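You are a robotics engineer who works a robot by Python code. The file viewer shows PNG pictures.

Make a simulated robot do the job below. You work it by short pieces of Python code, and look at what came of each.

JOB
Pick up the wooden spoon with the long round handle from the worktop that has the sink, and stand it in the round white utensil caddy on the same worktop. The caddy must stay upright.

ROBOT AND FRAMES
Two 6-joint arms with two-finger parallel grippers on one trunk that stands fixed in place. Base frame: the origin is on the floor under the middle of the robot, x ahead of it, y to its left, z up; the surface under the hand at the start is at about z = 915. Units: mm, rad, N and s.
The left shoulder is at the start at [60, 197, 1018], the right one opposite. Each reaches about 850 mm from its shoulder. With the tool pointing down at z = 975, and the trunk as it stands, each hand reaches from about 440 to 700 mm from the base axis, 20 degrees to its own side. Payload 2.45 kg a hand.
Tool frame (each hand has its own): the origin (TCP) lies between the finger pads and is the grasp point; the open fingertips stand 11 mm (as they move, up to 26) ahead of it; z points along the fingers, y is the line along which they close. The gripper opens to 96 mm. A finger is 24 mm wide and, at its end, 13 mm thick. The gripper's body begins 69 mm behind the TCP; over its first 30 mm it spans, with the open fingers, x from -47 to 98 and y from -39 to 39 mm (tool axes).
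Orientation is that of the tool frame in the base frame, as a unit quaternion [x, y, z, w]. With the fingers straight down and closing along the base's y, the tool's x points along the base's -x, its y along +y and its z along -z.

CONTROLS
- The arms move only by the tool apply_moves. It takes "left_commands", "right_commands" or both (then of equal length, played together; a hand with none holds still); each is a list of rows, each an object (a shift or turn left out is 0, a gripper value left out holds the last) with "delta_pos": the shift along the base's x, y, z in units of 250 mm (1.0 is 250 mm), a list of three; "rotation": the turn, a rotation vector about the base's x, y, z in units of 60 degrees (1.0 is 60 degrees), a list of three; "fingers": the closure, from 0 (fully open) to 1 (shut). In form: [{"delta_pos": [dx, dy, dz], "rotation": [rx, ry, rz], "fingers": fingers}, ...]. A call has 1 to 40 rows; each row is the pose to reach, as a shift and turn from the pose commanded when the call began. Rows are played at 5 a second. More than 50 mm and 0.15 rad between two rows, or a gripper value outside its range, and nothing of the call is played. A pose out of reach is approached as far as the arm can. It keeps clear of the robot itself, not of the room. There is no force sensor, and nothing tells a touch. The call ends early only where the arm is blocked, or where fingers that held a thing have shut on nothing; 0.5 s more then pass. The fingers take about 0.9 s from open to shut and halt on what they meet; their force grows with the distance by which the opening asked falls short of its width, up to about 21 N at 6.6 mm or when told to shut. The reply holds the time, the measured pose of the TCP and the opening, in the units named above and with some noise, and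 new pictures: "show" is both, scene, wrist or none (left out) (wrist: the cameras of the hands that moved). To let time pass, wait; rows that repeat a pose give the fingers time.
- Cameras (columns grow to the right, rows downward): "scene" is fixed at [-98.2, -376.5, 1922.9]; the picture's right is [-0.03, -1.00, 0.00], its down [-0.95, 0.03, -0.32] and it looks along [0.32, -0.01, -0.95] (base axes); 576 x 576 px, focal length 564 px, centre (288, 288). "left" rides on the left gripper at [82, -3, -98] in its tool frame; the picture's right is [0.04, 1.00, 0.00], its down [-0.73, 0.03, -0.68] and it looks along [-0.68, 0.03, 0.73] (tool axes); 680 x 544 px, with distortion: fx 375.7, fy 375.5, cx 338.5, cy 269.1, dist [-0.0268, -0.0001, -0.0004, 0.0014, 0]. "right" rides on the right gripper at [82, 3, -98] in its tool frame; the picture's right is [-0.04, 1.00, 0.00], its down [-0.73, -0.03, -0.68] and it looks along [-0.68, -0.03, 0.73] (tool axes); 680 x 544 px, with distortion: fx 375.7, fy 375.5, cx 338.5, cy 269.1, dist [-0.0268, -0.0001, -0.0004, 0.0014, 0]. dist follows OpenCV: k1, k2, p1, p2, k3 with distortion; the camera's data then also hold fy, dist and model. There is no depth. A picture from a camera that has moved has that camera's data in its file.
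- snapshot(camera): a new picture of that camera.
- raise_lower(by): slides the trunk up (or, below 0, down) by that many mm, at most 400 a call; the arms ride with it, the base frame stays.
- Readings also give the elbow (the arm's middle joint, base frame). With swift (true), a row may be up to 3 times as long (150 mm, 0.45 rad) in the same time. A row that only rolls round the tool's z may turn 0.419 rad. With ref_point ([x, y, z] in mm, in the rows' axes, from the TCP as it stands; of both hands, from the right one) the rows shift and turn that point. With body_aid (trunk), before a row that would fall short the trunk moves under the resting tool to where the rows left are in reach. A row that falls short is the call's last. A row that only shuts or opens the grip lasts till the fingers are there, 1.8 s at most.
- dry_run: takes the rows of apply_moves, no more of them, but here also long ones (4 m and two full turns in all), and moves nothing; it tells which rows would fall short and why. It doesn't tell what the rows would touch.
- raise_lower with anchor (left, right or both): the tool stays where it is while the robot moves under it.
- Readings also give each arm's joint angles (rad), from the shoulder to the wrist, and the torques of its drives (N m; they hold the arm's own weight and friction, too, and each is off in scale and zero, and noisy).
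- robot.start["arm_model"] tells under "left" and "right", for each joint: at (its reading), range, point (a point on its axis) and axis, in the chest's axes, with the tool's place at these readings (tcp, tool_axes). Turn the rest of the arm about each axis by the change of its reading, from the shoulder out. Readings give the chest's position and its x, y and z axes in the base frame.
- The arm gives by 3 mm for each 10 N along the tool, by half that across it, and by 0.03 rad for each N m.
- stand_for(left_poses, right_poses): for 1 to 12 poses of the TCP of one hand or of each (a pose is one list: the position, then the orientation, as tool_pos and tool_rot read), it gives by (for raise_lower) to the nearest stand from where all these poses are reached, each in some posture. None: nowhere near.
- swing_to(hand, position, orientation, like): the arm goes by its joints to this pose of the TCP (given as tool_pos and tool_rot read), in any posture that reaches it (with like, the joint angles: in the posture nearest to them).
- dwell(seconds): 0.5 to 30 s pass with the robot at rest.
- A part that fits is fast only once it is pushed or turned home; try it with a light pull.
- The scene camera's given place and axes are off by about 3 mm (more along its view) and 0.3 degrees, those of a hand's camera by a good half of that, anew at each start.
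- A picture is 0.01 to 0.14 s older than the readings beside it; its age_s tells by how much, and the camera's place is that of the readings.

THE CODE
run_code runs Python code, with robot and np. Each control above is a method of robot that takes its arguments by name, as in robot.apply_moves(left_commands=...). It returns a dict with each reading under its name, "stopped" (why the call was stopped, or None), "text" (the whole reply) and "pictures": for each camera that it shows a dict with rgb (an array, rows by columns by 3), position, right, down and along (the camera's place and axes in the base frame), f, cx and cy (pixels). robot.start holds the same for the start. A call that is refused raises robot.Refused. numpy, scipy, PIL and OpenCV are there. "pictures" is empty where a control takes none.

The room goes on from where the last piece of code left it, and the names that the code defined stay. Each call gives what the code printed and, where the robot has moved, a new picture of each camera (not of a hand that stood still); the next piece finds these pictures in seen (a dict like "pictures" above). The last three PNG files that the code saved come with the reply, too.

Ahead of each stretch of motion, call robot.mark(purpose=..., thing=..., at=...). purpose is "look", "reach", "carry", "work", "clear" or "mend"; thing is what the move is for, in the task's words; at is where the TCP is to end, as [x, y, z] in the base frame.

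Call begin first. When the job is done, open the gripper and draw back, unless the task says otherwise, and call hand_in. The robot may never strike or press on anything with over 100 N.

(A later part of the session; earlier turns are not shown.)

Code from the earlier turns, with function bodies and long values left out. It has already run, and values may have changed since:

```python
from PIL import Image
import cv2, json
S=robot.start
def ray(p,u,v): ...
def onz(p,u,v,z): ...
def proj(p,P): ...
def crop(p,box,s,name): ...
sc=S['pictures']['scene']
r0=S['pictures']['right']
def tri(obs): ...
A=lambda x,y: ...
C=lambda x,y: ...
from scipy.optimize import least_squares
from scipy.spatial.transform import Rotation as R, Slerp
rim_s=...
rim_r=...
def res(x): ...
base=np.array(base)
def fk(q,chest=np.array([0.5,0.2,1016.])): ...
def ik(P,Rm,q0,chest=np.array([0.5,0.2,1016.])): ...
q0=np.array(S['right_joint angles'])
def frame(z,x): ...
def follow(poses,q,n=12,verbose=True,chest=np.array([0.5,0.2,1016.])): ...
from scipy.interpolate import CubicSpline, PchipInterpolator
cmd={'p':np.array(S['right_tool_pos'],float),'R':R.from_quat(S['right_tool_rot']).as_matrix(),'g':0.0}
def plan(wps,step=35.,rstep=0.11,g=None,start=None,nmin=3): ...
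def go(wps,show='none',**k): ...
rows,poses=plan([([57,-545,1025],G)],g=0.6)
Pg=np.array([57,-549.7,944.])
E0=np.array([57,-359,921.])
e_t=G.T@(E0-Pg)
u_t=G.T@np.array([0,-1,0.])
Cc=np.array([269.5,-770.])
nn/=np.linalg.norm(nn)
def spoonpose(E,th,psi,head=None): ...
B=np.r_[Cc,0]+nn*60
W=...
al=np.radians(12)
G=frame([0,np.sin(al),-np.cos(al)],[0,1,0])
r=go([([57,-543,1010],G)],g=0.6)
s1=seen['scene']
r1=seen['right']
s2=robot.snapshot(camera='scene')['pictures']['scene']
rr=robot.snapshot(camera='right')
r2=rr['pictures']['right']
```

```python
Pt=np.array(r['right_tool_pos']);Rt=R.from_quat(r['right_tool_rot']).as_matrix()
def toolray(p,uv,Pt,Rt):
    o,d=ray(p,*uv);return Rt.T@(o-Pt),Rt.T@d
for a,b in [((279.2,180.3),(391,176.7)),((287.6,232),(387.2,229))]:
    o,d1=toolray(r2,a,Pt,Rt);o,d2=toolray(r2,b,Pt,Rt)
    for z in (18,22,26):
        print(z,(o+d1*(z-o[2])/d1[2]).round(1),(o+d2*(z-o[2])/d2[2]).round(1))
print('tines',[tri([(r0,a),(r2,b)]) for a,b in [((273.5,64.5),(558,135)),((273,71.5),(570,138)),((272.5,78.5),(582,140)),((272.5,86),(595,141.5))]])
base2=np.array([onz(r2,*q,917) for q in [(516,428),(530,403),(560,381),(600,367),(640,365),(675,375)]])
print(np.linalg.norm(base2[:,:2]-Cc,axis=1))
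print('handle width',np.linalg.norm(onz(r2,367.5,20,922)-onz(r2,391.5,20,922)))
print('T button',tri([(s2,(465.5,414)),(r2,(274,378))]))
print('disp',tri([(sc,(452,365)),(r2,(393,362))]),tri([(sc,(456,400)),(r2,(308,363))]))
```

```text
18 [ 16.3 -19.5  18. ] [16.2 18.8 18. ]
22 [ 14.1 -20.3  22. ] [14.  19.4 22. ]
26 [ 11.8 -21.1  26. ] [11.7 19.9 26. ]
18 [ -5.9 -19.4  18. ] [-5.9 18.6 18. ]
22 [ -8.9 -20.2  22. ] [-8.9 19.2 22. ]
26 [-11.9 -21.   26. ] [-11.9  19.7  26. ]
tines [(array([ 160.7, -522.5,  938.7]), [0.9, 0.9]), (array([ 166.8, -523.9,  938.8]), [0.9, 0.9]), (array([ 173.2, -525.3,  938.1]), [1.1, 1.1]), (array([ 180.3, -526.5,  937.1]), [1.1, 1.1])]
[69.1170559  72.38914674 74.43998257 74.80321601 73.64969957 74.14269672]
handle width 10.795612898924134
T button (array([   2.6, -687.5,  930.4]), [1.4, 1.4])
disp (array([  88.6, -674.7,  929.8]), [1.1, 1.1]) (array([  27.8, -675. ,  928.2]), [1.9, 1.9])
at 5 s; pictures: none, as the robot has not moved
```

```python
q1=np.array(r['right_joint angles'])
for a in (5,8):
  for psi in (12,22):
    al=np.radians(a);G=frame([0,np.sin(al),-np.cos(al)],[0,1,0])
    zt=915+26*np.cos(al)+12*np.sin(al)+1.2
    Pg=np.array([76.5,-478-22*np.sin(al),zt]);E0=np.array([76.5,-294,921.])
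    e_t=G.T@(E0-Pg);u_t=G.T@np.array([0,-1,0.])
    W=[(Pg,G),(Pg+[0,0,80],G),spoonpose([170,-590,1050],30,psi*.6),spoonpose([225,-700,1066],12,psi),spoonpose([262,-738,1050],12,psi),spoonpose([259,-722,970],22,psi),spoonpose([B[0],B[1],925],30,psi)]
    print(a,psi);follow(W,q1)
    print([((P+Rm@[82,3,-98]).round().tolist(),(P+Rm@(e_t+298*u_t))[2].round()) for P,Rm in W[3:]])
```

```text
5 12
[  76. -480.  943.] [ 1.5  -0.22  0.    2.24 -0.02  0.85  0.08] 0.0 elbow [  58. -277. 1345.] wrist [  76. -499. 1164.]
[  76. -480. 1023.] [ 1.49 -0.35  0.    2.08 -0.02  1.15  0.09] 0.0 elbow [  54. -234. 1352.] wrist [  76. -499. 1244.]
[ 182. -663. 1222.] [ 1.23 -0.4   0.    1.78 -0.09  0.47  0.05] 0.0 elbow [  27. -220. 1352.] wrist [ 119. -492. 1348.]
[ 224. -718. 1252.] [ 1.21 -0.29  0.    1.77  0.56  0.07 -0.66] 0.0 elbow [  38. -256. 1348.] wrist [ 138. -524. 1316.]
[ 261. -756. 1236.] [ 1.14 -0.14  0.    1.64 -0.76  0.05  0.66] 0.0 elbow [  56. -303. 1337.] wrist [ 175. -562. 1300.]
[ 264. -771. 1150.] [ 1.18 -0.02  0.    1.65 -0.03  0.08 -0.03] 0.0 elbow [  71. -337. 1324.] wrist [ 181. -592. 1249.]
[ 268. -785. 1097.] [ 1.2   0.09  0.    1.59  0.09  0.18 -0.13] 0.0 elbow [  83. -366. 1307.] wrist [ 187. -620. 1222.]
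[([182.0, -608.0, 1202.0], np.float64(1357.0)), ([219.0, -646.0, 1186.0], np.float64(1341.0)), ([221.0, -655.0, 1121.0], np.float64(1246.0)), ([224.0, -665.0, 1085.0], np.float64(1183.0))]
5 22
[  76. -480.  943.] [ 1.5  -0.22  0.    2.24 -0.02  0.85  0.08] 0.0 elbow [  58. -277. 1345.] wrist [  76. -499. 1164.]
[  76. -480. 1023.] [ 1.49 -0.35  0.    2.08 -0.02  1.15  0.09] 0.0 elbow [  54. -234. 1352.] wrist [  76. -499. 1244.]
[ 180. -664. 1222.] [ 1.37 -0.4   0.    1.77  0.42  0.52 -0.45] 0.0 elbow [  41. -219. 1353.] wrist [  95. -501. 1346.]
[ 221. -720. 1252.] [ 1.39 -0.26  0.    1.73  1.36  0.41 -1.45] 0.0 elbow [  51. -263. 1348.] wrist [ 100. -544. 1313.]
[ 258. -758. 1236.] [ 1.29 -0.12  0.    1.61  1.34  0.3  -1.45] 0.0 elbow [  59. -308. 1335.] wrist [ 137. -582. 1297.]
[ 261. -773. 1150.] [ 1.31 -0.    0.    1.62  1.25  0.32 -1.33] 0.0 elbow [  69. -344. 1320.] wrist [ 143. -611. 1245.]
[ 264. -787. 1096.] [ 1.32  0.11  0.    1.56  1.01  0.36 -1.06] 0.0 elbow [  78. -375. 1303.] wrist [ 150. -639. 1215.]
[([163.0, -618.0, 1201.0], np.float64(1357.0)), ([200.0, -656.0, 1185.0], np.float64(1341.0)), ([202.0, -664.0, 1119.0], np.float64(1246.0)), ([204.0, -675.0, 1082.0], np.float64(1183.0))]
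8 12
[  76. -481.  944.] [ 1.5  -0.18  0.    2.2  -0.02  0.92  0.08] 0.0 elbow [  58. -287. 1342.] wrist [  76. -512. 1163.]
[  76. -481. 1024.] [ 1.5  -0.31  0.    2.04 -0.02  1.2   0.08] 0.0 elbow [  55. -246. 1351.] wrist [  76. -512. 1243.]
[ 182. -663. 1223.] [ 1.22 -0.38  0.    1.72 -0.09  0.56  0.04] 0.0 elbow [  29. -227. 1351.] wrist [ 120. -499. 1359.]
[ 224. -718. 1254.] [ 1.2  -0.28  0.    1.72  0.18  0.16 -0.28] 0.0 elbow [  39. -259. 1348.] wrist [ 138. -528. 1328.]
[ 261. -756. 1238.] [ 1.13 -0.13  0.    1.59 -0.32  0.14  0.22] 0.0 elbow [  56. -305. 1336.] wrist [ 175. -566. 1312.]
[ 264. -772. 1152.] [ 1.18 -0.01  0.    1.6  -0.04  0.18 -0.02] 0.0 elbow [  72. -339. 1323.] wrist [ 182. -597. 1261.]
[ 268. -785. 1098.] [ 1.2   0.1   0.    1.53  0.05  0.27 -0.08] 0.0 elbow [  85. -369. 1306.] wrist [ 189. -627. 1232.]
[([181.0, -606.0, 1210.0], np.float64(1357.0)), ([218.0, -644.0, 1194.0], np.float64(1341.0)), ([220.0, -654.0, 1129.0], np.float64(1246.0)), ([223.0, -665.0, 1093.0], np.float64(1183.0))]
8 22
[  76. -481.  944.] [ 1.5  -0.18  0.    2.2  -0.02  0.92  0.08] 0.0 elbow [  58. -287. 1342.] wrist [  76. -512. 1163.]
[  76. -481. 1024.] [ 1.5  -0.31  0.    2.04 -0.02  1.2   0.08] 0.0 elbow [  55. -246. 1351.] wrist [  76. -512. 1243.]
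[ 180. -664. 1223.] [ 1.37 -0.38  0.    1.71  0.34  0.6  -0.38] 0.0 elbow [  42. -226. 1352.] wrist [  97. -508. 1357.]
[ 220. -720. 1253.] [ 1.39 -0.25  0.    1.68  1.13  0.43 -1.23] 0.0 elbow [  51. -265. 1347.] wrist [ 101. -547. 1326.]
[ 257. -758. 1237.] [ 1.28 -0.11  0.    1.56  1.04  0.33 -1.15] 0.0 elbow [  59. -310. 1335.] wrist [ 138. -585. 1310.]
[ 261. -773. 1151.] [ 1.31  0.01  0.    1.57  0.98  0.35 -1.06] 0.0 elbow [  70. -346. 1319.] wrist [ 145. -616. 1256.]
[ 264. -787. 1097.] [ 1.32  0.12  0.    1.5   0.8   0.42 -0.86] 0.0 elbow [  79. -378. 1301.] wrist [ 152. -646. 1226.]
[([161.0, -616.0, 1208.0], np.float64(1357.0)), ([198.0, -654.0, 1192.0], np.float64(1341.0)), ([200.0, -664.0, 1127.0], np.float64(1246.0)), ([203.0, -675.0, 1090.0], np.float64(1183.0))]
at 5 s; pictures: none, as the robot has not moved
```

```python
cmd['p']=np.array([56.9,-541.0,1011.2])
al=np.radians(8);G=frame([0,np.sin(al),-np.cos(al)],[0,1,0])
Pg=np.array([76.5,-481,944.])
robot.mark(purpose='reach',thing='wooden spoon',at=Pg.tolist())
r=go([([75,-488,975],G),(Pg,G)],step=22,g=0.6)
```

```text
time_s: 6.5
left_tool_pos: [365.7, -67.9, 1209.2]
left_tool_rot: [0.001, 1.0, -0.002, 0.001]
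left_opening: 96.0
left_joint angles: [-0.908, 0.567, 0.0, 1.007, -0.22, 1.838, 0.876]
left_joint torques: [-3.14, -13.08, 0.73, -7.67, -0.03, -0.12, -0.02]
left_elbow: [190.3, 133.2, 1321.4]
right_tool_pos: [75.5, -480.8, 945.7]
right_tool_rot: [0.706, 0.704, 0.053, -0.05]
right_opening: 40.0
right_joint angles: [1.508, -0.185, 0.0, 2.194, -0.014, 0.927, 0.072]
right_joint torques: [-0.65, -8.44, -0.04, -4.65, 0.02, 0.1, 0.05]
right_elbow: [58.9, -285.6, 1343.4]
right joints allow a turn about the tool's z of: [2.793, -2.967]
trunk travel left (down, up): [-493.0, 97.0]
chest position: [0.4, 0.3, 1016.0]
chest axes: [[1.0, -0.0002, -0.0002], [0.0002, 1.0, -0.0001], [0.0002, 0.0001, 1.0]]
stopped None cmd [  76.5 -481.   944. ] [ 0.705  0.705  0.049 -0.049]
at 6 s; pictures: scene, right
```

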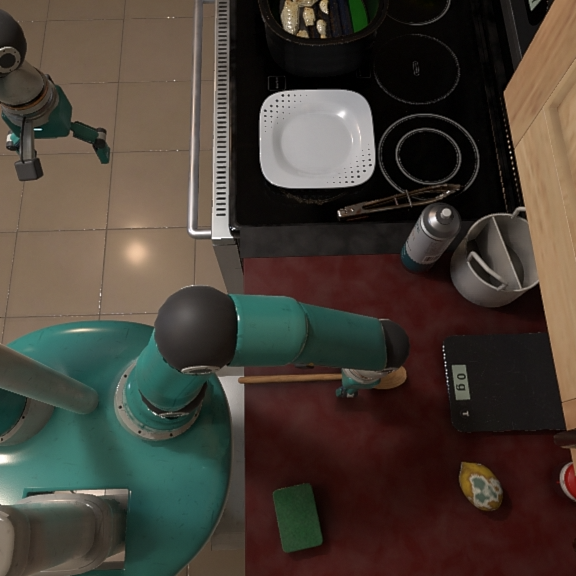

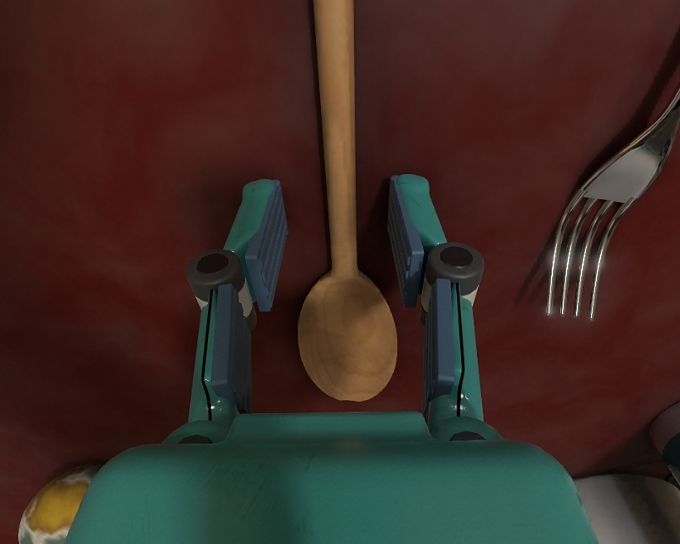

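```python
r3=seen['right']
print('neckL',tri([(r2,(366.3,104)),(r3,(331,271))]),'neckR',tri([(r2,(391,103.3)),(r3,(358,270))]),'tip',tri([(r2,(376.7,254)),(r3,(350,400.5))]))
print('tines',[tri([(r3,a),(r2,b)]) for a,b in [((549,314),(558,135)),((592,318),(595,141.5))]])
crop(r3,(220,150,480,420),4,'a.png')
```

```text
neckL (array([  70.9, -507.1,  923.4]), [0.1, 0.1]) neckR (array([  82.8, -507.2,  923.3]), [0.4, 0.4]) tip (array([  76.9, -588. ,  929.8]), [0.0, 0.0])
tines [(array([ 160.5, -521.5,  938.9]), [0.2, 0.2]), (array([ 179.7, -525.1,  938.3]), [0.0, 0.0])]
at 6 s; pictures: a.png
```

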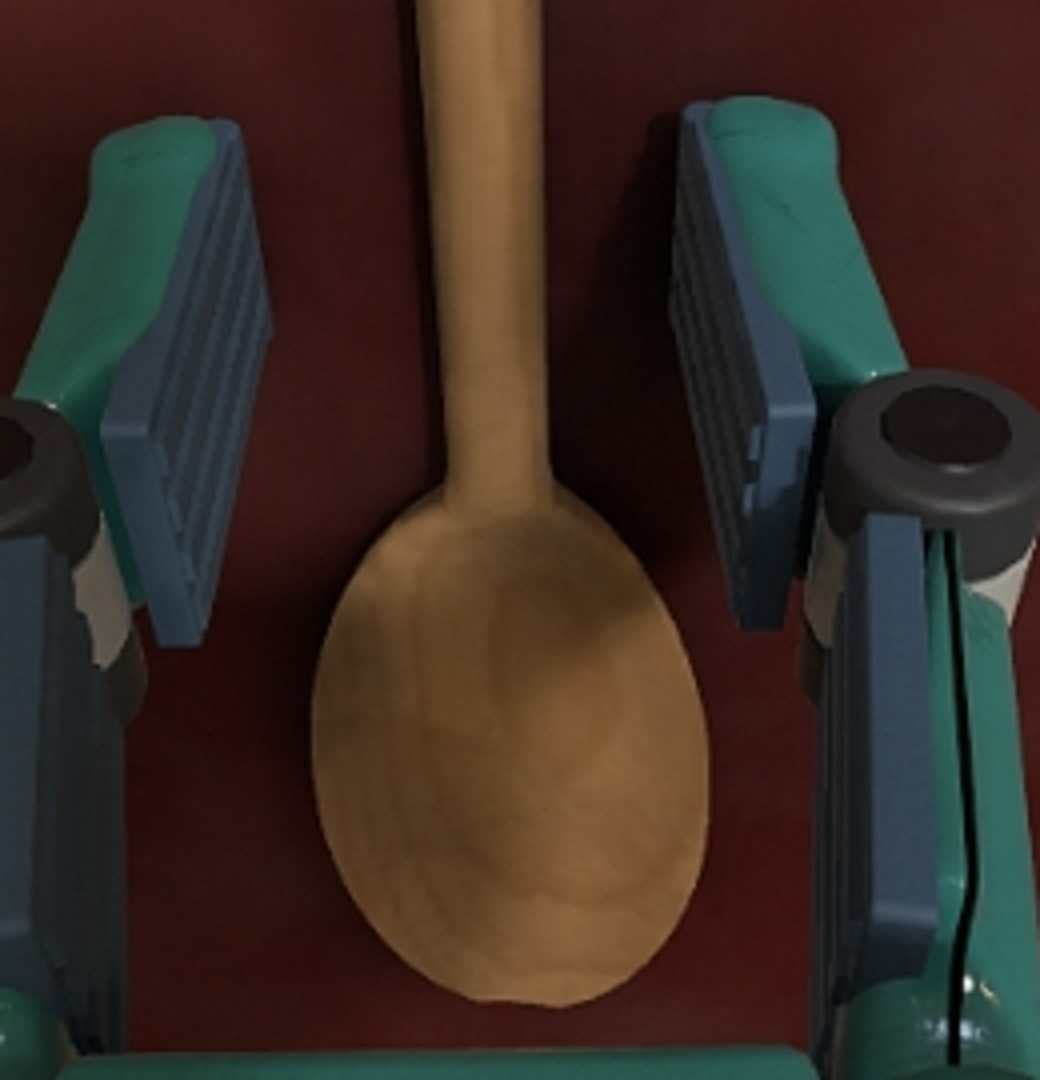

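```python
d=np.array([0.8,0,-2.2])
r=robot.apply_moves(right_commands=[{'delta_pos':(d/250).tolist(),'fingers':0.7},{'delta_pos':(d/250).tolist(),'fingers':1.0}])
cmd['p']=cmd['p']+d;cmd['g']=1.0
print(r['text'])
```

```text
time_s: 7.4
left_tool_pos: [365.8, -68.1, 1209.1]
left_tool_rot: [0.001, 1.0, -0.002, 0.001]
left_opening: 96.0
left_joint angles: [-0.908, 0.567, 0.0, 1.007, -0.22, 1.838, 0.876]
left_joint torques: [-2.95, -13.05, 0.81, -7.87, -0.02, -0.12, 0.01]
left_elbow: [190.3, 133.2, 1321.4]
right_tool_pos: [76.6, -480.9, 942.3]
right_tool_rot: [0.706, 0.705, 0.049, -0.05]
right_opening: 11.1
right_joint angles: [1.503, -0.183, 0.0, 2.201, -0.017, 0.913, 0.079]
right_joint torques: [-0.07, -8.28, 0.04, -4.78, 0.04, 0.17, -0.02]
right_elbow: [57.0, -286.9, 1342.7]
right joints allow a turn about the tool's z of: [2.793, -2.967]
trunk travel left (down, up): [-493.0, 97.0]
chest position: [0.5, 0.2, 1015.9]
chest axes: [[1.0, -0.0002, -0.0002], [0.0002, 1.0, 0.0], [0.0002, 0.0, 1.0]]
at 7 s; pictures: scene, right
```

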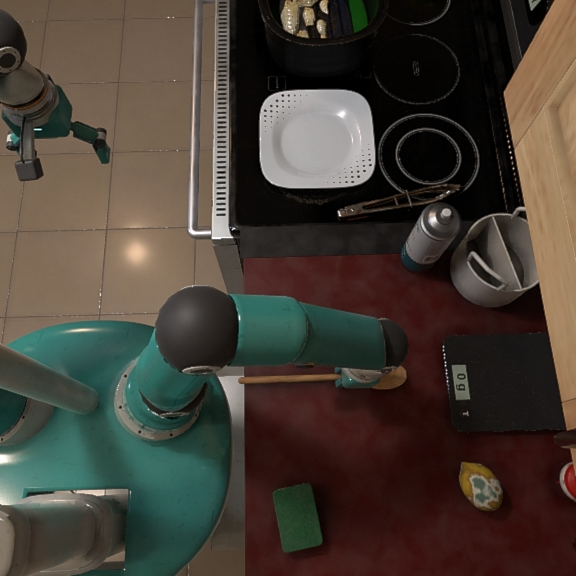

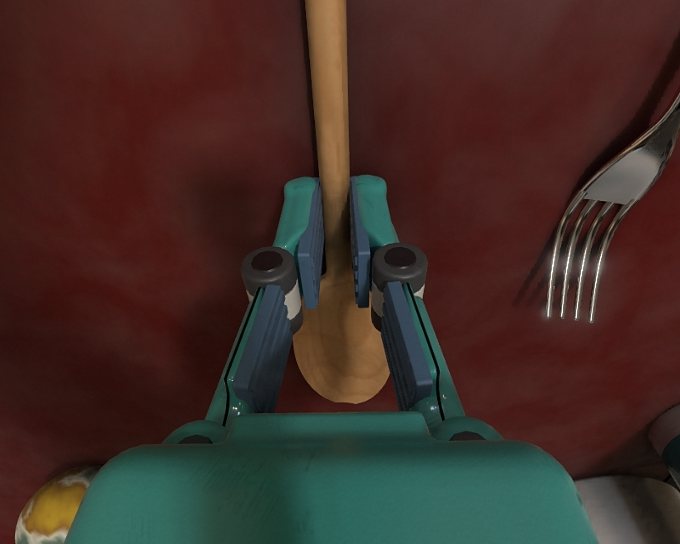

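```python
r4=seen['right']
Pt=np.array(r['right_tool_pos']);Rt=R.from_quat(r['right_tool_rot']).as_matrix();q2=np.array(r['right_joint angles'])
E0=np.array([76.6,-294,921.5]);N0=np.array([76.6,-507,923.5])
e_t=Rt.T@(E0-Pt);u_t=Rt.T@(N0-E0);u_t/=np.linalg.norm(u_t)
print(e_t,u_t)
def report(poses,q):
    for P,Rm in poses:
        q,e=ik(P,Rm,q);pts=fk(q)[2]
        print('P',P.round(),'E',(P+Rm@e_t).round(),'tip',(P+Rm@(e_t+296*u_t)).round(),'wr',pts[5].round(),'el',pts[3].round(),'cam',(P+Rm@[82,3,-98]).round(),q[4:].round(2))
    return q
W=[(cmd['p']+[2,-2,45],G),spoonpose([115,-420,995],55,4,head=[0.1,-1,0]),spoonpose([178,-585,1035],14,13)]
rows,poses=plan(W,step=32,rstep=0.10)
report(poses,q2)
print(len(rows),robot.dry_run(right_commands=rows)['text'])
```

```text
[182.16421016  -0.21372743  46.69480548] [-0.98884681  0.00129729 -0.14893055]
P [  77. -481.  953.] E [  77. -294.  932.] tip [  78. -590.  935.] wr [  77. -512. 1172.] el [  58. -282. 1343.] cam [  80. -414. 1061.] [-0.02  0.95  0.08]
P [  79. -482.  976.] E [  78. -295.  955.] tip [  79. -591.  958.] wr [  79. -513. 1195.] el [  57. -269. 1346.] cam [  82. -415. 1084.] [-0.02  1.03  0.09]
P [  81. -485. 1001.] E [  81. -299.  979.] tip [  81. -595.  984.] wr [  81. -514. 1221.] el [  55. -258. 1349.] cam [  84. -417. 1109.] [-0.02  1.12  0.1 ]
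P [  86. -494. 1024.] E [  84. -309.  992.] tip [  88. -604. 1013.] wr [  85. -511. 1245.] el [  52. -246. 1351.] cam [  88. -420. 1128.] [-0.03  1.15  0.11]
P [  94. -507. 1046.] E [  89. -325.  997.] tip [  97. -617. 1044.] wr [  89. -505. 1267.] el [  49. -233. 1352.] cam [  92. -424. 1143.] [-0.03  1.14  0.12]
P [ 102. -522. 1066.] E [  95. -347.  997.] tip [ 108. -632. 1077.] wr [  94. -495. 1286.] el [  44. -220. 1353.] cam [  98. -429. 1153.] [-0.05  1.09  0.13]
P [ 111. -537. 1084.] E [ 102. -372.  995.] tip [ 119. -645. 1108.] wr [  98. -485. 1299.] el [  38. -209. 1353.] cam [ 103. -434. 1160.] [-0.07  1.01  0.15]
P [ 120. -551. 1102.] E [ 109. -398.  994.] tip [ 130. -655. 1138.] wr [ 101. -475. 1309.] el [  32. -199. 1353.] cam [ 108. -441. 1165.] [-0.09  0.93  0.16]
P [ 128. -562. 1118.] E [ 115. -420.  995.] tip [ 139. -661. 1165.] wr [ 103. -465. 1316.] el [  26. -191. 1352.] cam [ 112. -446. 1169.] [-0.12  0.85  0.17]
P [ 135. -570. 1133.] E [ 121. -440.  998.] tip [ 147. -665. 1189.] wr [ 104. -457. 1322.] el [  21. -184. 1352.] cam [ 115. -450. 1174.] [-0.13  0.79  0.17]
P [ 141. -578. 1148.] E [ 128. -460. 1002.] tip [ 155. -667. 1212.] wr [ 104. -450. 1325.] el [  17. -177. 1351.] cam [ 118. -456. 1178.] [-0.14  0.71  0.16]
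P [ 148. -585. 1162.] E [ 135. -481. 1006.] tip [ 162. -668. 1234.] wr [ 103. -444. 1327.] el [  13. -172. 1350.] cam [ 121. -462. 1181.] [-0.14  0.63  0.14]
P [ 154. -592. 1176.] E [ 142. -502. 1011.] tip [ 169. -668. 1255.] wr [ 101. -439. 1326.] el [  12. -166. 1349.] cam [ 123. -468. 1183.] [-0.11  0.55  0.1 ]
P [ 161. -598. 1188.] E [ 150. -523. 1016.] tip [ 176. -667. 1274.] wr [  99. -434. 1324.] el [  11. -162. 1349.] cam [ 126. -475. 1184.] [-0.06  0.45  0.02]
P [ 167. -604. 1200.] E [ 159. -544. 1022.] tip [ 182. -664. 1291.] wr [  97. -431. 1320.] el [  13. -158. 1348.] cam [ 128. -483. 1184.] [ 0.07  0.35 -0.12]
P [ 173. -609. 1211.] E [ 168. -564. 1028.] tip [ 187. -661. 1307.] wr [  94. -429. 1314.] el [  15. -154. 1348.] cam [ 131. -491. 1184.] [ 0.31  0.26 -0.38]
P [ 177. -611. 1218.] E [ 175. -578. 1033.] tip [ 191. -657. 1318.] wr [  92. -428. 1308.] el [  18. -153. 1349.] cam [ 133. -497. 1183.] [ 0.66  0.21 -0.74]
P [ 179. -613. 1221.] E [ 178. -585. 1035.] tip [ 192. -655. 1322.] wr [  91. -427. 1305.] el [  20. -152. 1349.] cam [ 134. -499. 1182.] [ 0.87  0.2  -0.96]
18 every row is in reach
at 7 s; pictures: scene
```

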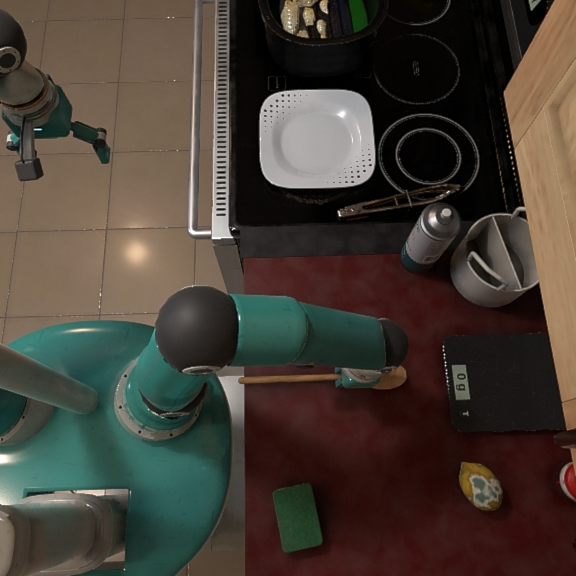

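```python
W=[(cmd['p']+[2,-2,45],G),spoonpose([118,-420,995],55,4,head=[0.13,-1,0]),spoonpose([195,-592,1035],14,10)]
rows,poses=plan(W,step=32,rstep=0.10)
q=q2
for P,Rm in poses: q,e=ik(P,Rm,q)
report(poses[-1:],q)
Pend=spoonpose([B[0],B[1],925],30,13)[0]
robot.mark(purpose='carry',thing='wooden spoon',at=Pend.round().tolist())
r=go(W,step=32,rstep=0.10)
```

```text
P [ 197. -619. 1221.] E [ 195. -592. 1035.] tip [ 209. -662. 1322.] wr [ 120. -429. 1305.] el [  -6. -174. 1347.] cam [ 157. -504. 1183.] [-0.76  0.15  0.67]
time_s: 11.3
left_tool_pos: [365.8, -68.1, 1209.1]
left_tool_rot: [0.001, 1.0, -0.002, 0.001]
left_opening: 96.0
left_joint angles: [-0.908, 0.567, 0.0, 1.007, -0.22, 1.838, 0.876]
left_joint torques: [-2.73, -12.84, 1.02, -7.66, -0.03, -0.14, -0.02]
left_elbow: [190.3, 133.2, 1321.4]
right_tool_pos: [196.9, -620.0, 1220.3]
right_tool_rot: [0.479, 0.679, -0.3, 0.468]
right_opening: 11.1
right_joint angles: [1.112, -0.565, 0.0, 2.091, -0.744, 0.15, 0.66]
right_joint torques: [-0.53, -5.52, 0.06, -7.79, 0.08, -1.36, -0.09]
right_elbow: [-3.8, -174.7, 1348.2]
right joints allow a turn about the tool's z of: [2.443, -3.84]
trunk travel left (down, up): [-493.0, 97.0]
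chest position: [0.5, 0.1, 1015.9]
chest axes: [[1.0, 0.0, -0.0003], [0.0, 1.0, 0.0001], [0.0003, -0.0001, 1.0]]
stopped None cmd [ 197.1 -619.2 1221.1] [ 0.479  0.679 -0.299  0.469]
at 11 s; pictures: scene, right
```

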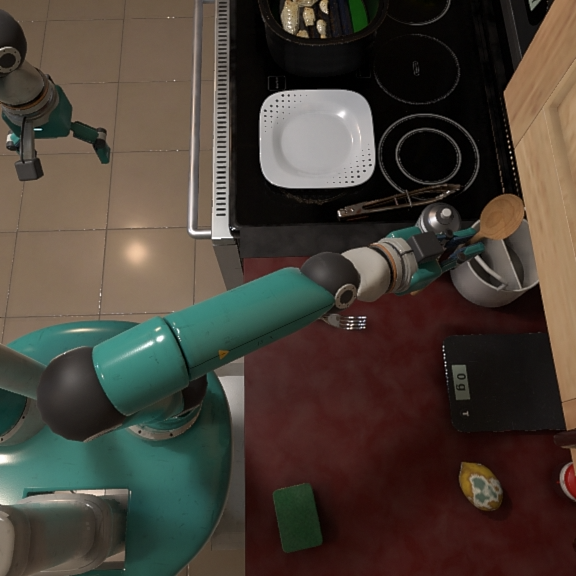

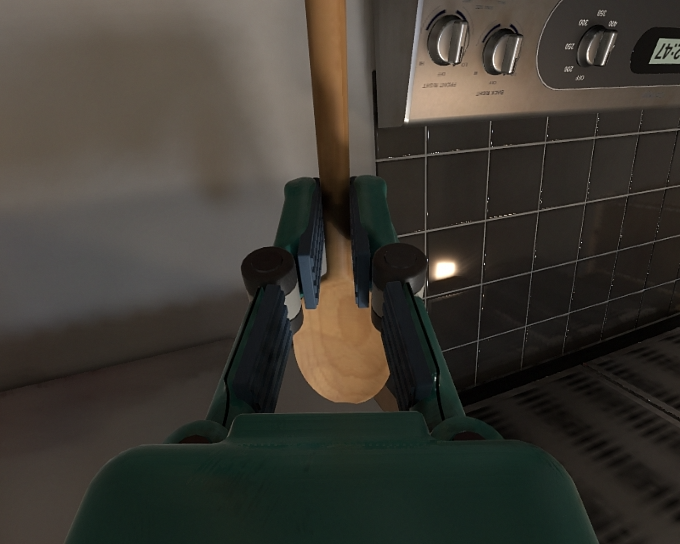

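```python
r5=seen['right'];s5=seen['scene']
def ony(p,u,v,y):
    o,d=ray(p,u,v);return o+d*(y-o[1])/d[1]
for y in (-900,-936,-950):
    print(y,[ony(r5,*uv,y).round() for uv in [(2,391),(230,343),(376,165),(470,395),(678,316)]])
for z in (1340,1360,1380,1400):print(z,onz(r5,378,402,z).round(),onz(r5,385,411,z).round())
im=(255*(r5['rgb']/255.)**0.5).astype(np.uint8)
Image.fromarray(im).crop((0,280,680,544)).resize((1700,660),Image.BICUBIC).save('a.png')
crop(s5,(390,170,576,340),6,'b.png')
Pt=np.array(r['right_tool_pos']);Rt=R.from_quat(r['right_tool_rot']).as_matrix()
print(proj(s5,[Pt+Rt@e_t,Pt+Rt@(e_t+213*u_t),Pt+Rt@(e_t+296*u_t)]))
```

```text
-900 [array([ -65., -900., 1391.]), array([ 155., -900., 1398.]), array([ 346., -900., 1222.]), array([ 493., -900., 1590.]), array([1003., -900., 1581.])]
-936 [array([ -85., -936., 1410.]), array([ 154., -936., 1417.]), array([ 363., -936., 1225.]), array([ 523., -936., 1627.]), array([1080., -936., 1618.])]
-950 [array([ -93., -950., 1417.]), array([ 154., -950., 1425.]), array([ 370., -950., 1227.]), array([ 535., -950., 1642.]), array([1110., -950., 1632.])]
1340 [ 234. -677. 1340.] [ 234. -668. 1340.]
1360 [ 244. -699. 1360.] [ 244. -689. 1360.]
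1380 [ 254. -721. 1380.] [ 254. -710. 1380.]
1400 [ 263. -742. 1400.] [ 264. -730. 1400.]
[[412.02348454 290.83424856]
 [481.79160952 232.00993301]
 [519.74178557 200.01261143]]
at 11 s; pictures: a.png, b.png
```

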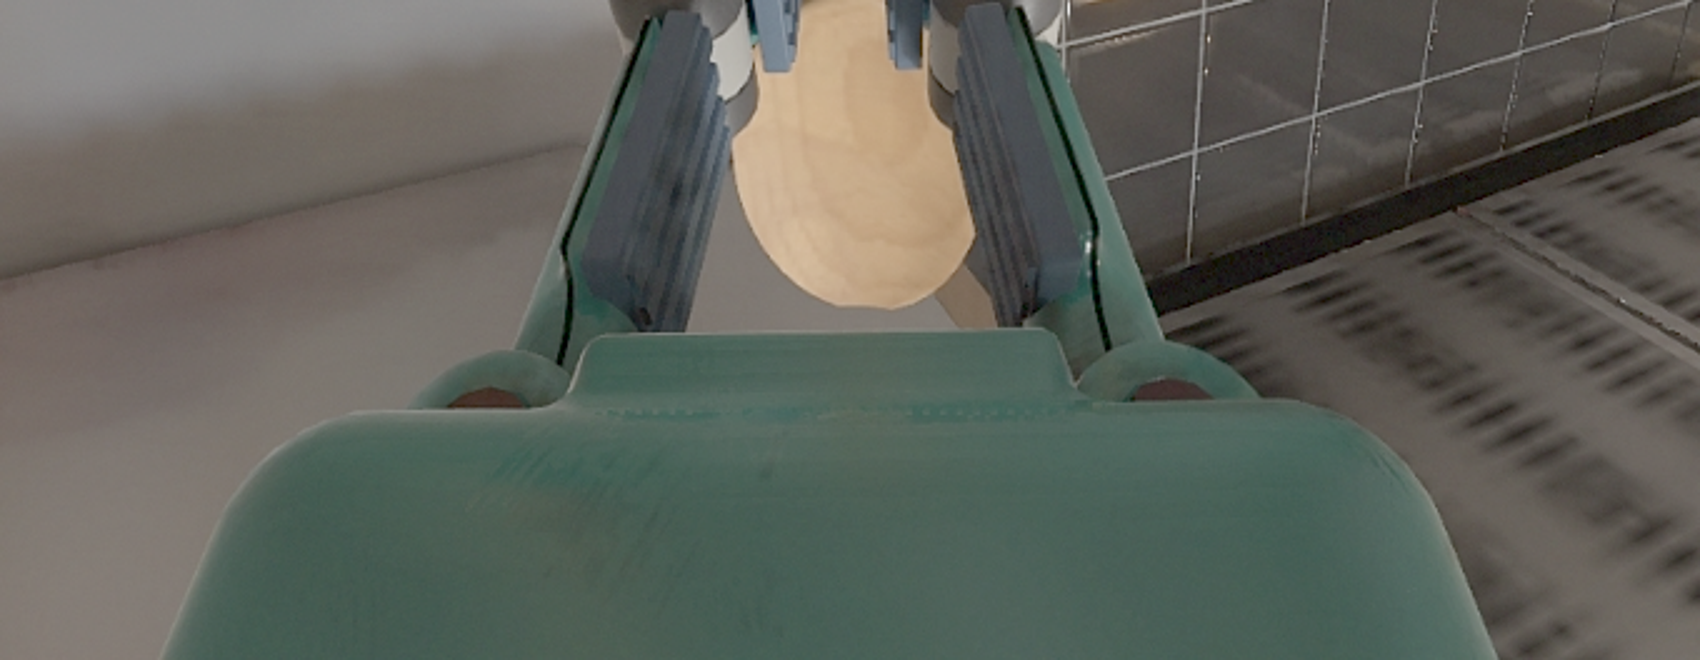

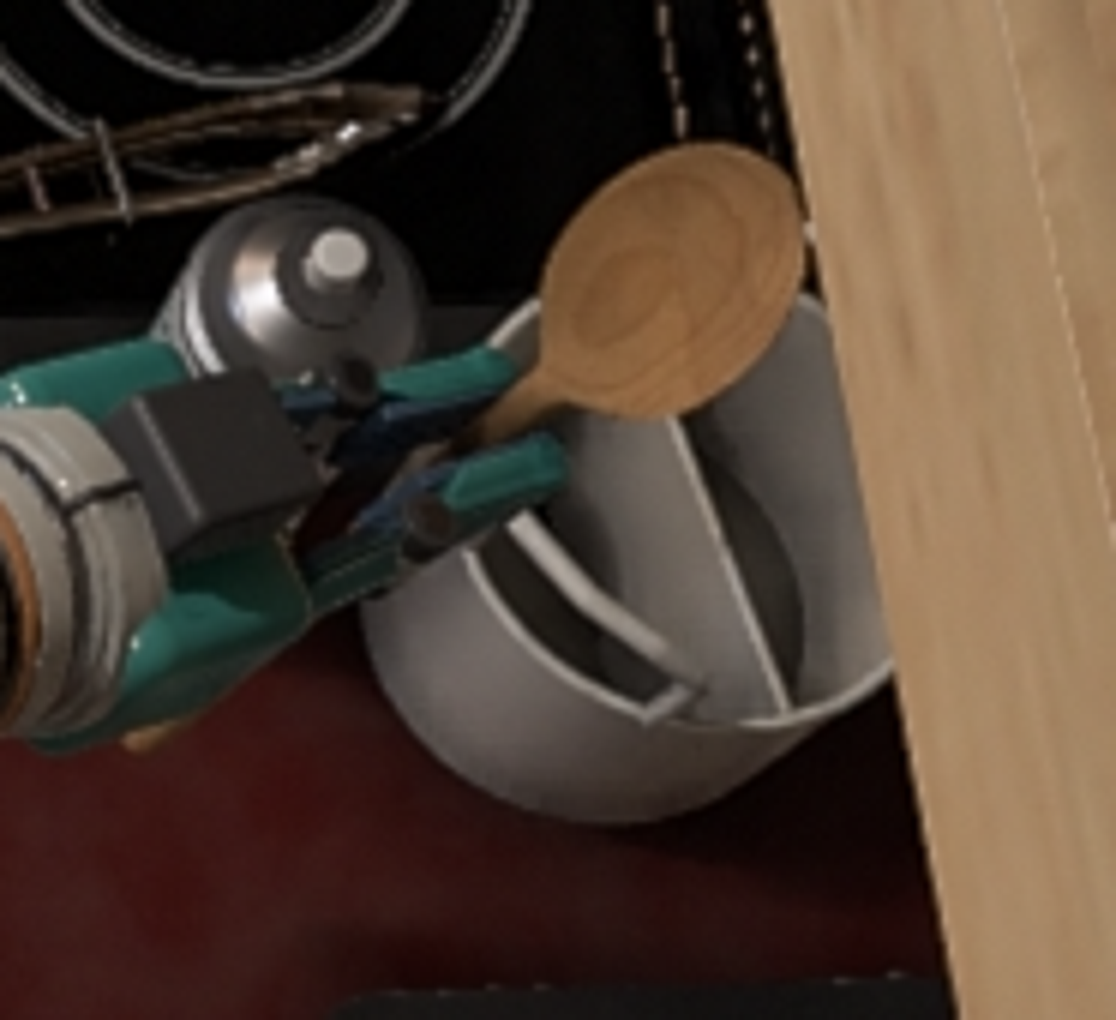

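```python
scc=dict(sc);scc['cx']=288-1.2;scc['cy']=288+2.3
def res(x):
    out=[]
    for p,L in ((scc,rim_s),(r0,rim_r)):
        for uv in L: out.append(np.linalg.norm(onz(p,*uv,x[2])[:2]-x[:2])-x[3])
    return out
f=least_squares(res,[267,-770,1015,70]);print('rim',f.x,np.round(f.fun,1));rim2=f.x
print('div far',tri([(scc,A(617,280)),(r0,C(347,742))]),'h1 top',tri([(scc,A(495,495)),(r0,C(345,558))]),'apex',tri([(scc,A(585,598)),(r0,C(190,475))]))
print('divider',onz(scc,*A(617,280),rim2[2]),onz(scc,*A(787,712),rim2[2]),onz(r0,*C(347,742),rim2[2]),onz(r0,*C(55,418),rim2[2]))
for z in (915,920,925,930,940):
    print(z,[round(float(np.linalg.norm(onz(scc,*A(*q),z)[:2]-rim2[:2])),1) for q in [(705,455),(745,490),(790,565),(803,640),(510,415),(470,435)]])
bs=np.array([onz(scc,*A(*q),917) for q in [(362,590),(375,660),(420,730),(480,785),(550,815),(620,823),(690,808)]])
for nm,b in (('scene',bs),('r0',base[7:]),('r2',base2[1:])):
    f=least_squares(lambda x:np.linalg.norm(b[:,:2]-x[:2],axis=1)-72.7,[267,-770]);print(nm,f.x.round(1))
im=np.mean([sc['rgb'],s1['rgb'],s2['rgb']],0);im=(255*(im/255.)**0.6).astype(np.uint8)
Image.fromarray(im).crop((440,195,550,315)).resize((1100,1200),Image.BICUBIC).save('a.png')
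```

```text
rim [ 275.9529585  -777.05462015 1006.01258949   73.66304298] [ 0.9  1.5  1.4  1.7  1.  -0.5 -1.  -2.1 -1.2 -0.3  0.3 -0.4 -0.7 -1.7
  3.4  2.4  1.2 -0.6 -1.3 -1.8 -1.7 -1.5 -0.1 -1.5  0.2  0.3  1.9]
div far (array([ 341.3, -759.9, 1010.8]), [0.8, 0.8]) h1 top (array([ 260.6, -703.7, 1039.3]), [2.0, 2.0]) apex (array([ 227.7, -719.4, 1049.6]), [0.9, 0.9])
divider [ 344.41124983 -761.50648584 1006.01258949] [ 206.22478152 -789.44265321 1006.01258949] [ 344.73576394 -764.89130704 1006.01258949] [ 236.43067218 -785.35619874 1006.01258949]
915 [64.3, 63.9, 63.5, 64.4, 68.0, 67.4]
920 [61.3, 60.9, 60.9, 62.7, 66.5, 66.5]
925 [58.3, 57.9, 58.4, 61.0, 65.1, 65.7]
930 [55.2, 54.9, 56.0, 59.4, 63.8, 65.0]
940 [49.2, 48.9, 51.2, 56.6, 61.5, 64.0]
scene [ 274.  -773.1]
r0 [ 270.7 -770.7]
r2 [ 269.8 -768.4]
at 11 s; pictures: a.png
```

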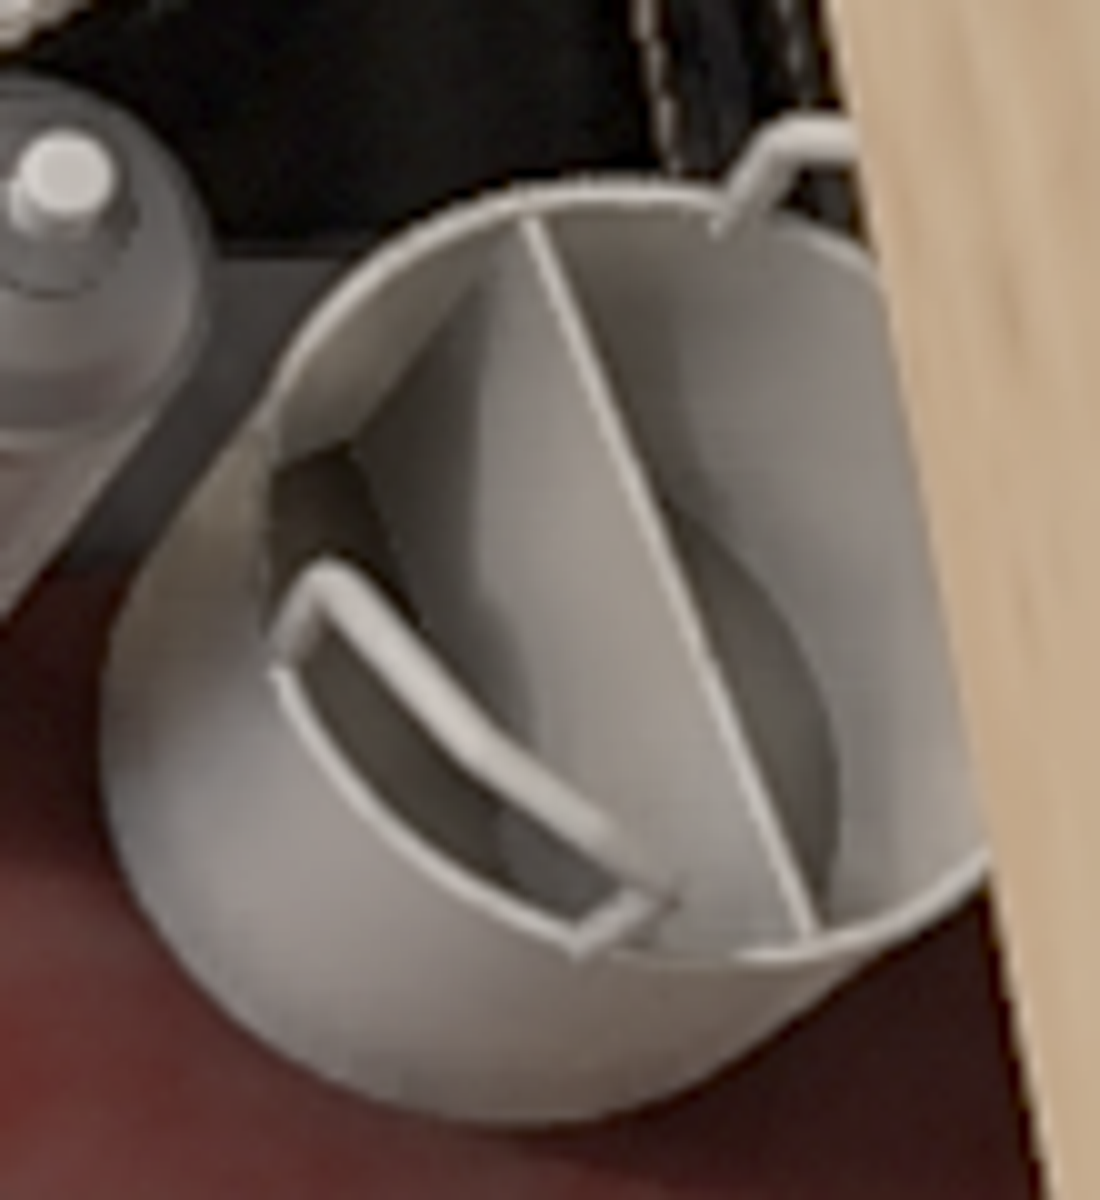

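```python
Cc=np.array([271.,-771.]);q3=np.array(r['right_joint angles'])
def Ept(rad,z,t=0): return np.r_[Cc,z]+nn*rad+t*np.array([nn[1],-nn[0],0])
W1=[spoonpose([222,-660,1073],14,11),spoonpose([255,-720,1075],14,13),spoonpose(Ept(36,1040),15,14)]
W2=[spoonpose(Ept(45,985),21,14),spoonpose(Ept(63,920.5),29,14)]
hp=np.array([[255,-701,1012],[256,-699,1046],[226,-718,1056],[199,-746,1046],[200,-745,1012]])
hpts=np.vstack([np.linspace(hp[i],hp[i+1],15) for i in range(4)])
a=np.linspace(0,2*np.pi,150);rpts=np.c_[Cc[0]+71*np.cos(a),Cc[1]+71*np.sin(a),np.full(150,1014)]
dpts=np.array([Ept(0,1013,t) for t in np.linspace(-70,70,71)])
cpts=np.array([[300,-637,z] for z in range(920,1090,5)])
from scipy.spatial.distance import cdist
rows1,poses1=plan(W1,step=28)
rows2,poses2=plan(W2,step=18,start={'p':poses1[-1][0],'R':poses1[-1][1],'g':1})
report(poses1+poses2,q3)
for P,Rm in poses1+poses2:
    sp=np.array([P+Rm@(e_t+s*u_t) for s in range(6,213,3)]);cam=[P+Rm@[82,3,-98]]
    print('spoon: handle %.0f rim %.0f div %.0f can %.0f | cam: can %.0f handle %.0f'%(cdist(sp,hpts).min()-11,cdist(sp,rpts).min()-8,cdist(sp,dpts).min()-8,cdist(sp,cpts).min()-40,cdist(cam,cpts).min()-33-22,cdist(cam,hpts).min()-26))
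```

```text
P [ 200. -627. 1227.] E [ 197. -599. 1041.] tip [ 212. -670. 1329.] wr [ 122. -437. 1312.] el [  -3. -181. 1348.] cam [ 160. -511. 1189.] [-0.67  0.16  0.58]
P [ 205. -643. 1240.] E [ 203. -616. 1054.] tip [ 217. -686. 1341.] wr [ 127. -453. 1324.] el [   3. -195. 1349.] cam [ 165. -528. 1202.] [-0.52  0.19  0.43]
P [ 214. -665. 1253.] E [ 212. -638. 1067.] tip [ 226. -708. 1354.] wr [ 135. -476. 1337.] el [  13. -216. 1350.] cam [ 173. -550. 1215.] [-0.39  0.23  0.3 ]
P [ 224. -688. 1259.] E [ 222. -660. 1073.] tip [ 236. -730. 1360.] wr [ 143. -499. 1343.] el [  24. -238. 1350.] cam [ 182. -573. 1221.] [-0.3   0.25  0.21]
P [ 237. -713. 1260.] E [ 235. -685. 1074.] tip [ 250. -755. 1361.] wr [ 153. -525. 1344.] el [  36. -263. 1347.] cam [ 194. -599. 1222.] [-0.22  0.26  0.13]
P [ 251. -737. 1261.] E [ 249. -710. 1075.] tip [ 264. -780. 1362.] wr [ 164. -551. 1345.] el [  48. -288. 1341.] cam [ 206. -624. 1222.] [-0.14  0.28  0.05]
P [ 260. -754. 1257.] E [ 258. -726. 1071.] tip [ 273. -797. 1358.] wr [ 170. -570. 1341.] el [  57. -306. 1336.] cam [ 214. -641. 1218.] [-0.06  0.28 -0.03]
P [ 264. -763. 1237.] E [ 263. -734. 1051.] tip [ 278. -807. 1337.] wr [ 173. -580. 1323.] el [  62. -316. 1333.] cam [ 217. -650. 1200.] [ 0.02  0.24 -0.11]
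P [ 265. -767. 1225.] E [ 264. -736. 1040.] tip [ 279. -811. 1326.] wr [ 174. -584. 1312.] el [  64. -320. 1331.] cam [ 218. -654. 1189.] [ 0.08  0.22 -0.16]
P [ 266. -768. 1220.] E [ 264. -735. 1035.] tip [ 280. -813. 1320.] wr [ 174. -586. 1309.] el [  64. -322. 1330.] cam [ 219. -654. 1184.] [ 0.09  0.22 -0.17]
P [ 266. -770. 1208.] E [ 263. -734. 1023.] tip [ 280. -817. 1307.] wr [ 175. -591. 1301.] el [  66. -326. 1328.] cam [ 219. -656. 1175.] [ 0.11  0.22 -0.19]
P [ 267. -773. 1192.] E [ 263. -731. 1008.] tip [ 282. -823. 1289.] wr [ 176. -596. 1290.] el [  69. -332. 1326.] cam [ 219. -658. 1162.] [ 0.14  0.22 -0.22]
P [ 267. -775. 1176.] E [ 262. -729.  994.] tip [ 283. -828. 1272.] wr [ 178. -601. 1280.] el [  71. -338. 1323.] cam [ 220. -660. 1150.] [ 0.17  0.22 -0.24]
P [ 268. -777. 1160.] E [ 262. -726.  979.] tip [ 284. -833. 1254.] wr [ 179. -606. 1269.] el [  74. -344. 1320.] cam [ 220. -661. 1137.] [ 0.2   0.23 -0.26]
P [ 268. -779. 1143.] E [ 261. -722.  964.] tip [ 285. -837. 1236.] wr [ 180. -612. 1258.] el [  76. -350. 1317.] cam [ 220. -662. 1125.] [ 0.22  0.23 -0.27]
P [ 268. -781. 1127.] E [ 260. -718.  950.] tip [ 285. -842. 1218.] wr [ 181. -617. 1248.] el [  79. -356. 1314.] cam [ 220. -663. 1112.] [ 0.23  0.24 -0.29]
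P [ 269. -782. 1111.] E [ 259. -714.  936.] tip [ 286. -846. 1200.] wr [ 182. -622. 1237.] el [  81. -363. 1310.] cam [ 221. -664. 1100.] [ 0.25  0.24 -0.3 ]
P [ 269. -783. 1099.] E [ 259. -711.  925.] tip [ 287. -849. 1186.] wr [ 182. -626. 1229.] el [  83. -368. 1307.] cam [ 221. -665. 1091.] [ 0.26  0.25 -0.3 ]
P [ 269. -783. 1093.] E [ 258. -709.  920.] tip [ 287. -850. 1179.] wr [ 183. -627. 1225.] el [  84. -370. 1305.] cam [ 221. -665. 1087.] [ 0.26  0.25 -0.3 ]
spoon: handle 100 rim 111 div 176 can 63 | cam: can 160 handle 228
spoon: handle 87 rim 99 div 163 can 56 | cam: can 154 handle 221
spoon: handle 67 rim 86 div 145 can 47 | cam: can 146 handle 211
spoon: handle 47 rim 73 div 126 can 41 | cam: can 136 handle 198
spoon: handle 26 rim 61 div 104 can 41 | cam: can 122 handle 181
spoon: handle 20 rim 59 div 84 can 50 | cam: can 112 handle 166
spoon: handle 25 rim 60 div 70 can 60 | cam: can 104 handle 154
spoon: handle 24 rim 47 div 49 can 65 | cam: can 87 handle 133
spoon: handle 26 rim 40 div 40 can 66 | cam: can 78 handle 122
spoon: handle 26 rim 37 div 37 can 66 | cam: can 75 handle 118
spoon: handle 25 rim 30 div 32 can 65 | cam: can 68 handle 108
spoon: handle 22 rim 25 div 29 can 63 | cam: can 59 handle 96
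spoon: handle 22 rim 25 div 26 can 61 | cam: can 51 handle 85
spoon: handle 25 rim 28 div 23 can 58 | cam: can 44 handle 73
spoon: handle 28 rim 31 div 19 can 55 | cam: can 38 handle 63
spoon: handle 32 rim 35 div 14 can 53 | cam: can 33 handle 52
spoon: handle 36 rim 39 div 9 can 49 | cam: can 30 handle 43
spoon: handle 39 rim 43 div 4 can 47 | cam: can 29 handle 36
spoon: handle 41 rim 44 div 2 can 46 | cam: can 29 handle 34
at 11 s; pictures: none, as the robot has not moved
```

```python
robot.mark(purpose='carry',thing='wooden spoon',at=W2[-1][0].round().tolist())
r=go(W1,step=28,show='scene')
s6=r['pictures']['scene']
Pt=np.array(r['right_tool_pos']);Rt=R.from_quat(r['right_tool_rot']).as_matrix()
print('E',Pt+Rt@e_t,proj(scc,Pt+Rt@e_t))
crop(s6,(390,170,576,340),6,'a.png')
```

```text
time_s: 13.5
left_tool_pos: [365.8, -68.1, 1209.1]
left_tool_rot: [0.001, 1.0, -0.002, 0.001]
left_opening: 96.0
left_joint angles: [-0.908, 0.567, 0.0, 1.007, -0.218, 1.838, 0.876]
left_joint torques: [-2.89, -12.69, 0.84, -7.66, -0.04, -0.12, 0.0]
left_elbow: [190.3, 133.2, 1321.4]
right_tool_pos: [265.6, -766.2, 1225.5]
right_tool_rot: [0.464, 0.694, -0.274, 0.478]
right_opening: 11.1
right_joint angles: [1.155, -0.082, 0.0, 1.515, 0.042, 0.225, -0.127]
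right_joint torques: [-1.36, -12.9, -0.02, -7.92, 0.01, -1.43, 0.04]
right_elbow: [63.4, -319.5, 1332.9]
right joints allow a turn about the tool's z of: [3.142, -2.967]
trunk travel left (down, up): [-493.0, 97.0]
chest position: [0.5, 0.2, 1016.0]
chest axes: [[1.0, 0.0, -0.0003], [0.0, 1.0, 0.0], [0.0003, 0.0, 1.0]]
stopped None cmd [ 265.4 -766.6 1225.5] [ 0.463  0.694 -0.273  0.479]
E [ 263.942156   -735.17388124 1040.03064537] [[490.98860864 250.47415506]]
at 13 s; pictures: scene, right, a.png
```

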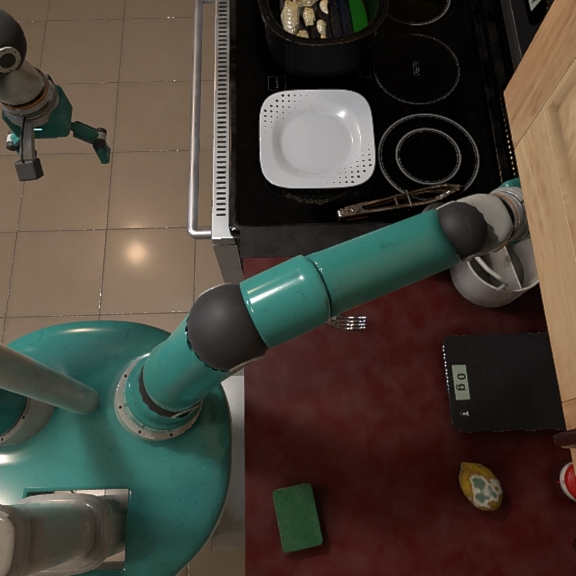

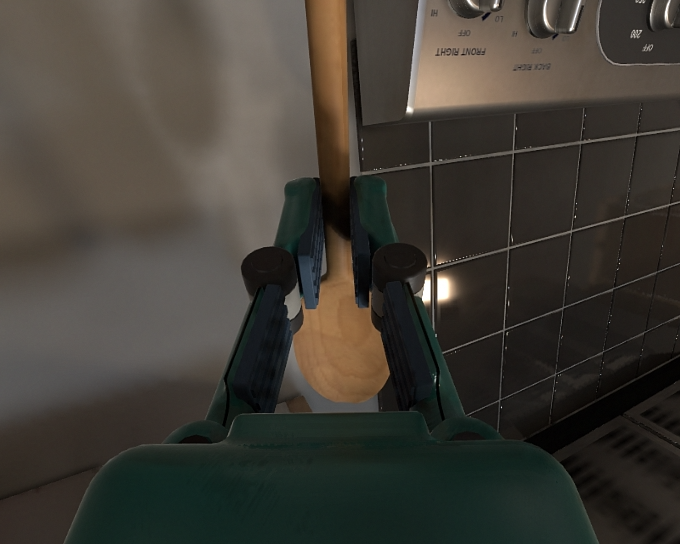

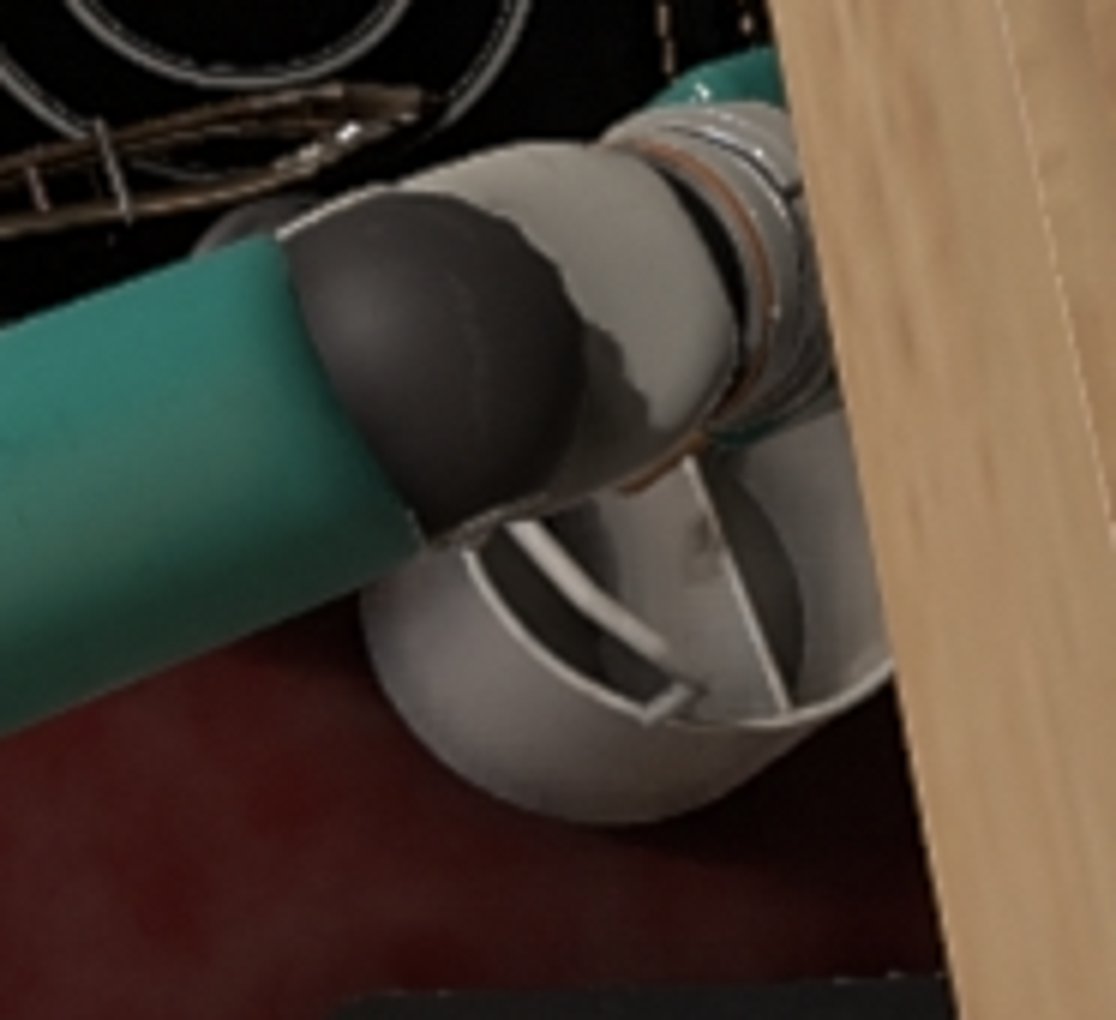

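```python
r=go(W2,step=18,show='both')
s7=r['pictures']['scene'];r7=r['pictures']['right']
Pt=np.array(r['right_tool_pos']);Rt=R.from_quat(r['right_tool_rot']).as_matrix()
print('E',Pt+Rt@e_t,proj(scc,Pt+Rt@e_t))
crop(s7,(390,170,576,340),6,'a.png')
Image.fromarray(np.hstack([r4['rgb'][0:420,240:440],r7['rgb'][0:420,240:440]])).resize((1200,1260),Image.BICUBIC).save('b.png')
```

```text
time_s: 15.7
left_tool_pos: [365.7, -67.7, 1209.2]
left_tool_rot: [0.001, 1.0, -0.002, 0.001]
left_opening: 96.0
left_joint angles: [-0.908, 0.567, 0.0, 1.007, -0.218, 1.838, 0.876]
left_joint torques: [-2.83, -13.36, 0.67, -7.64, -0.05, -0.16, -0.02]
left_elbow: [190.3, 133.2, 1321.4]
right_tool_pos: [268.2, -782.8, 1093.4]
right_tool_rot: [0.51, 0.733, -0.203, 0.402]
right_opening: 11.1
right_joint angles: [1.216, 0.094, 0.0, 1.553, 0.246, 0.253, -0.291]
right_joint torques: [-1.9, -12.29, 0.03, -6.6, 0.1, -1.11, 0.02]
right_elbow: [84.5, -369.1, 1307.6]
right joints allow a turn about the tool's z of: [3.316, -2.793]
trunk travel left (down, up): [-493.0, 97.0]
chest position: [0.4, 0.5, 1016.0]
chest axes: [[1.0, 0.0, -0.0002], [0.0, 1.0, -0.0003], [0.0002, 0.0003, 1.0]]
stopped None cmd [ 268.8 -783.2 1093.1] [ 0.51   0.733 -0.2    0.403]
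E [ 257.29538591 -709.47729626  920.57314877] [[456.37432676 278.82028798]]
at 16 s; pictures: scene, right, a.png, b.png
```

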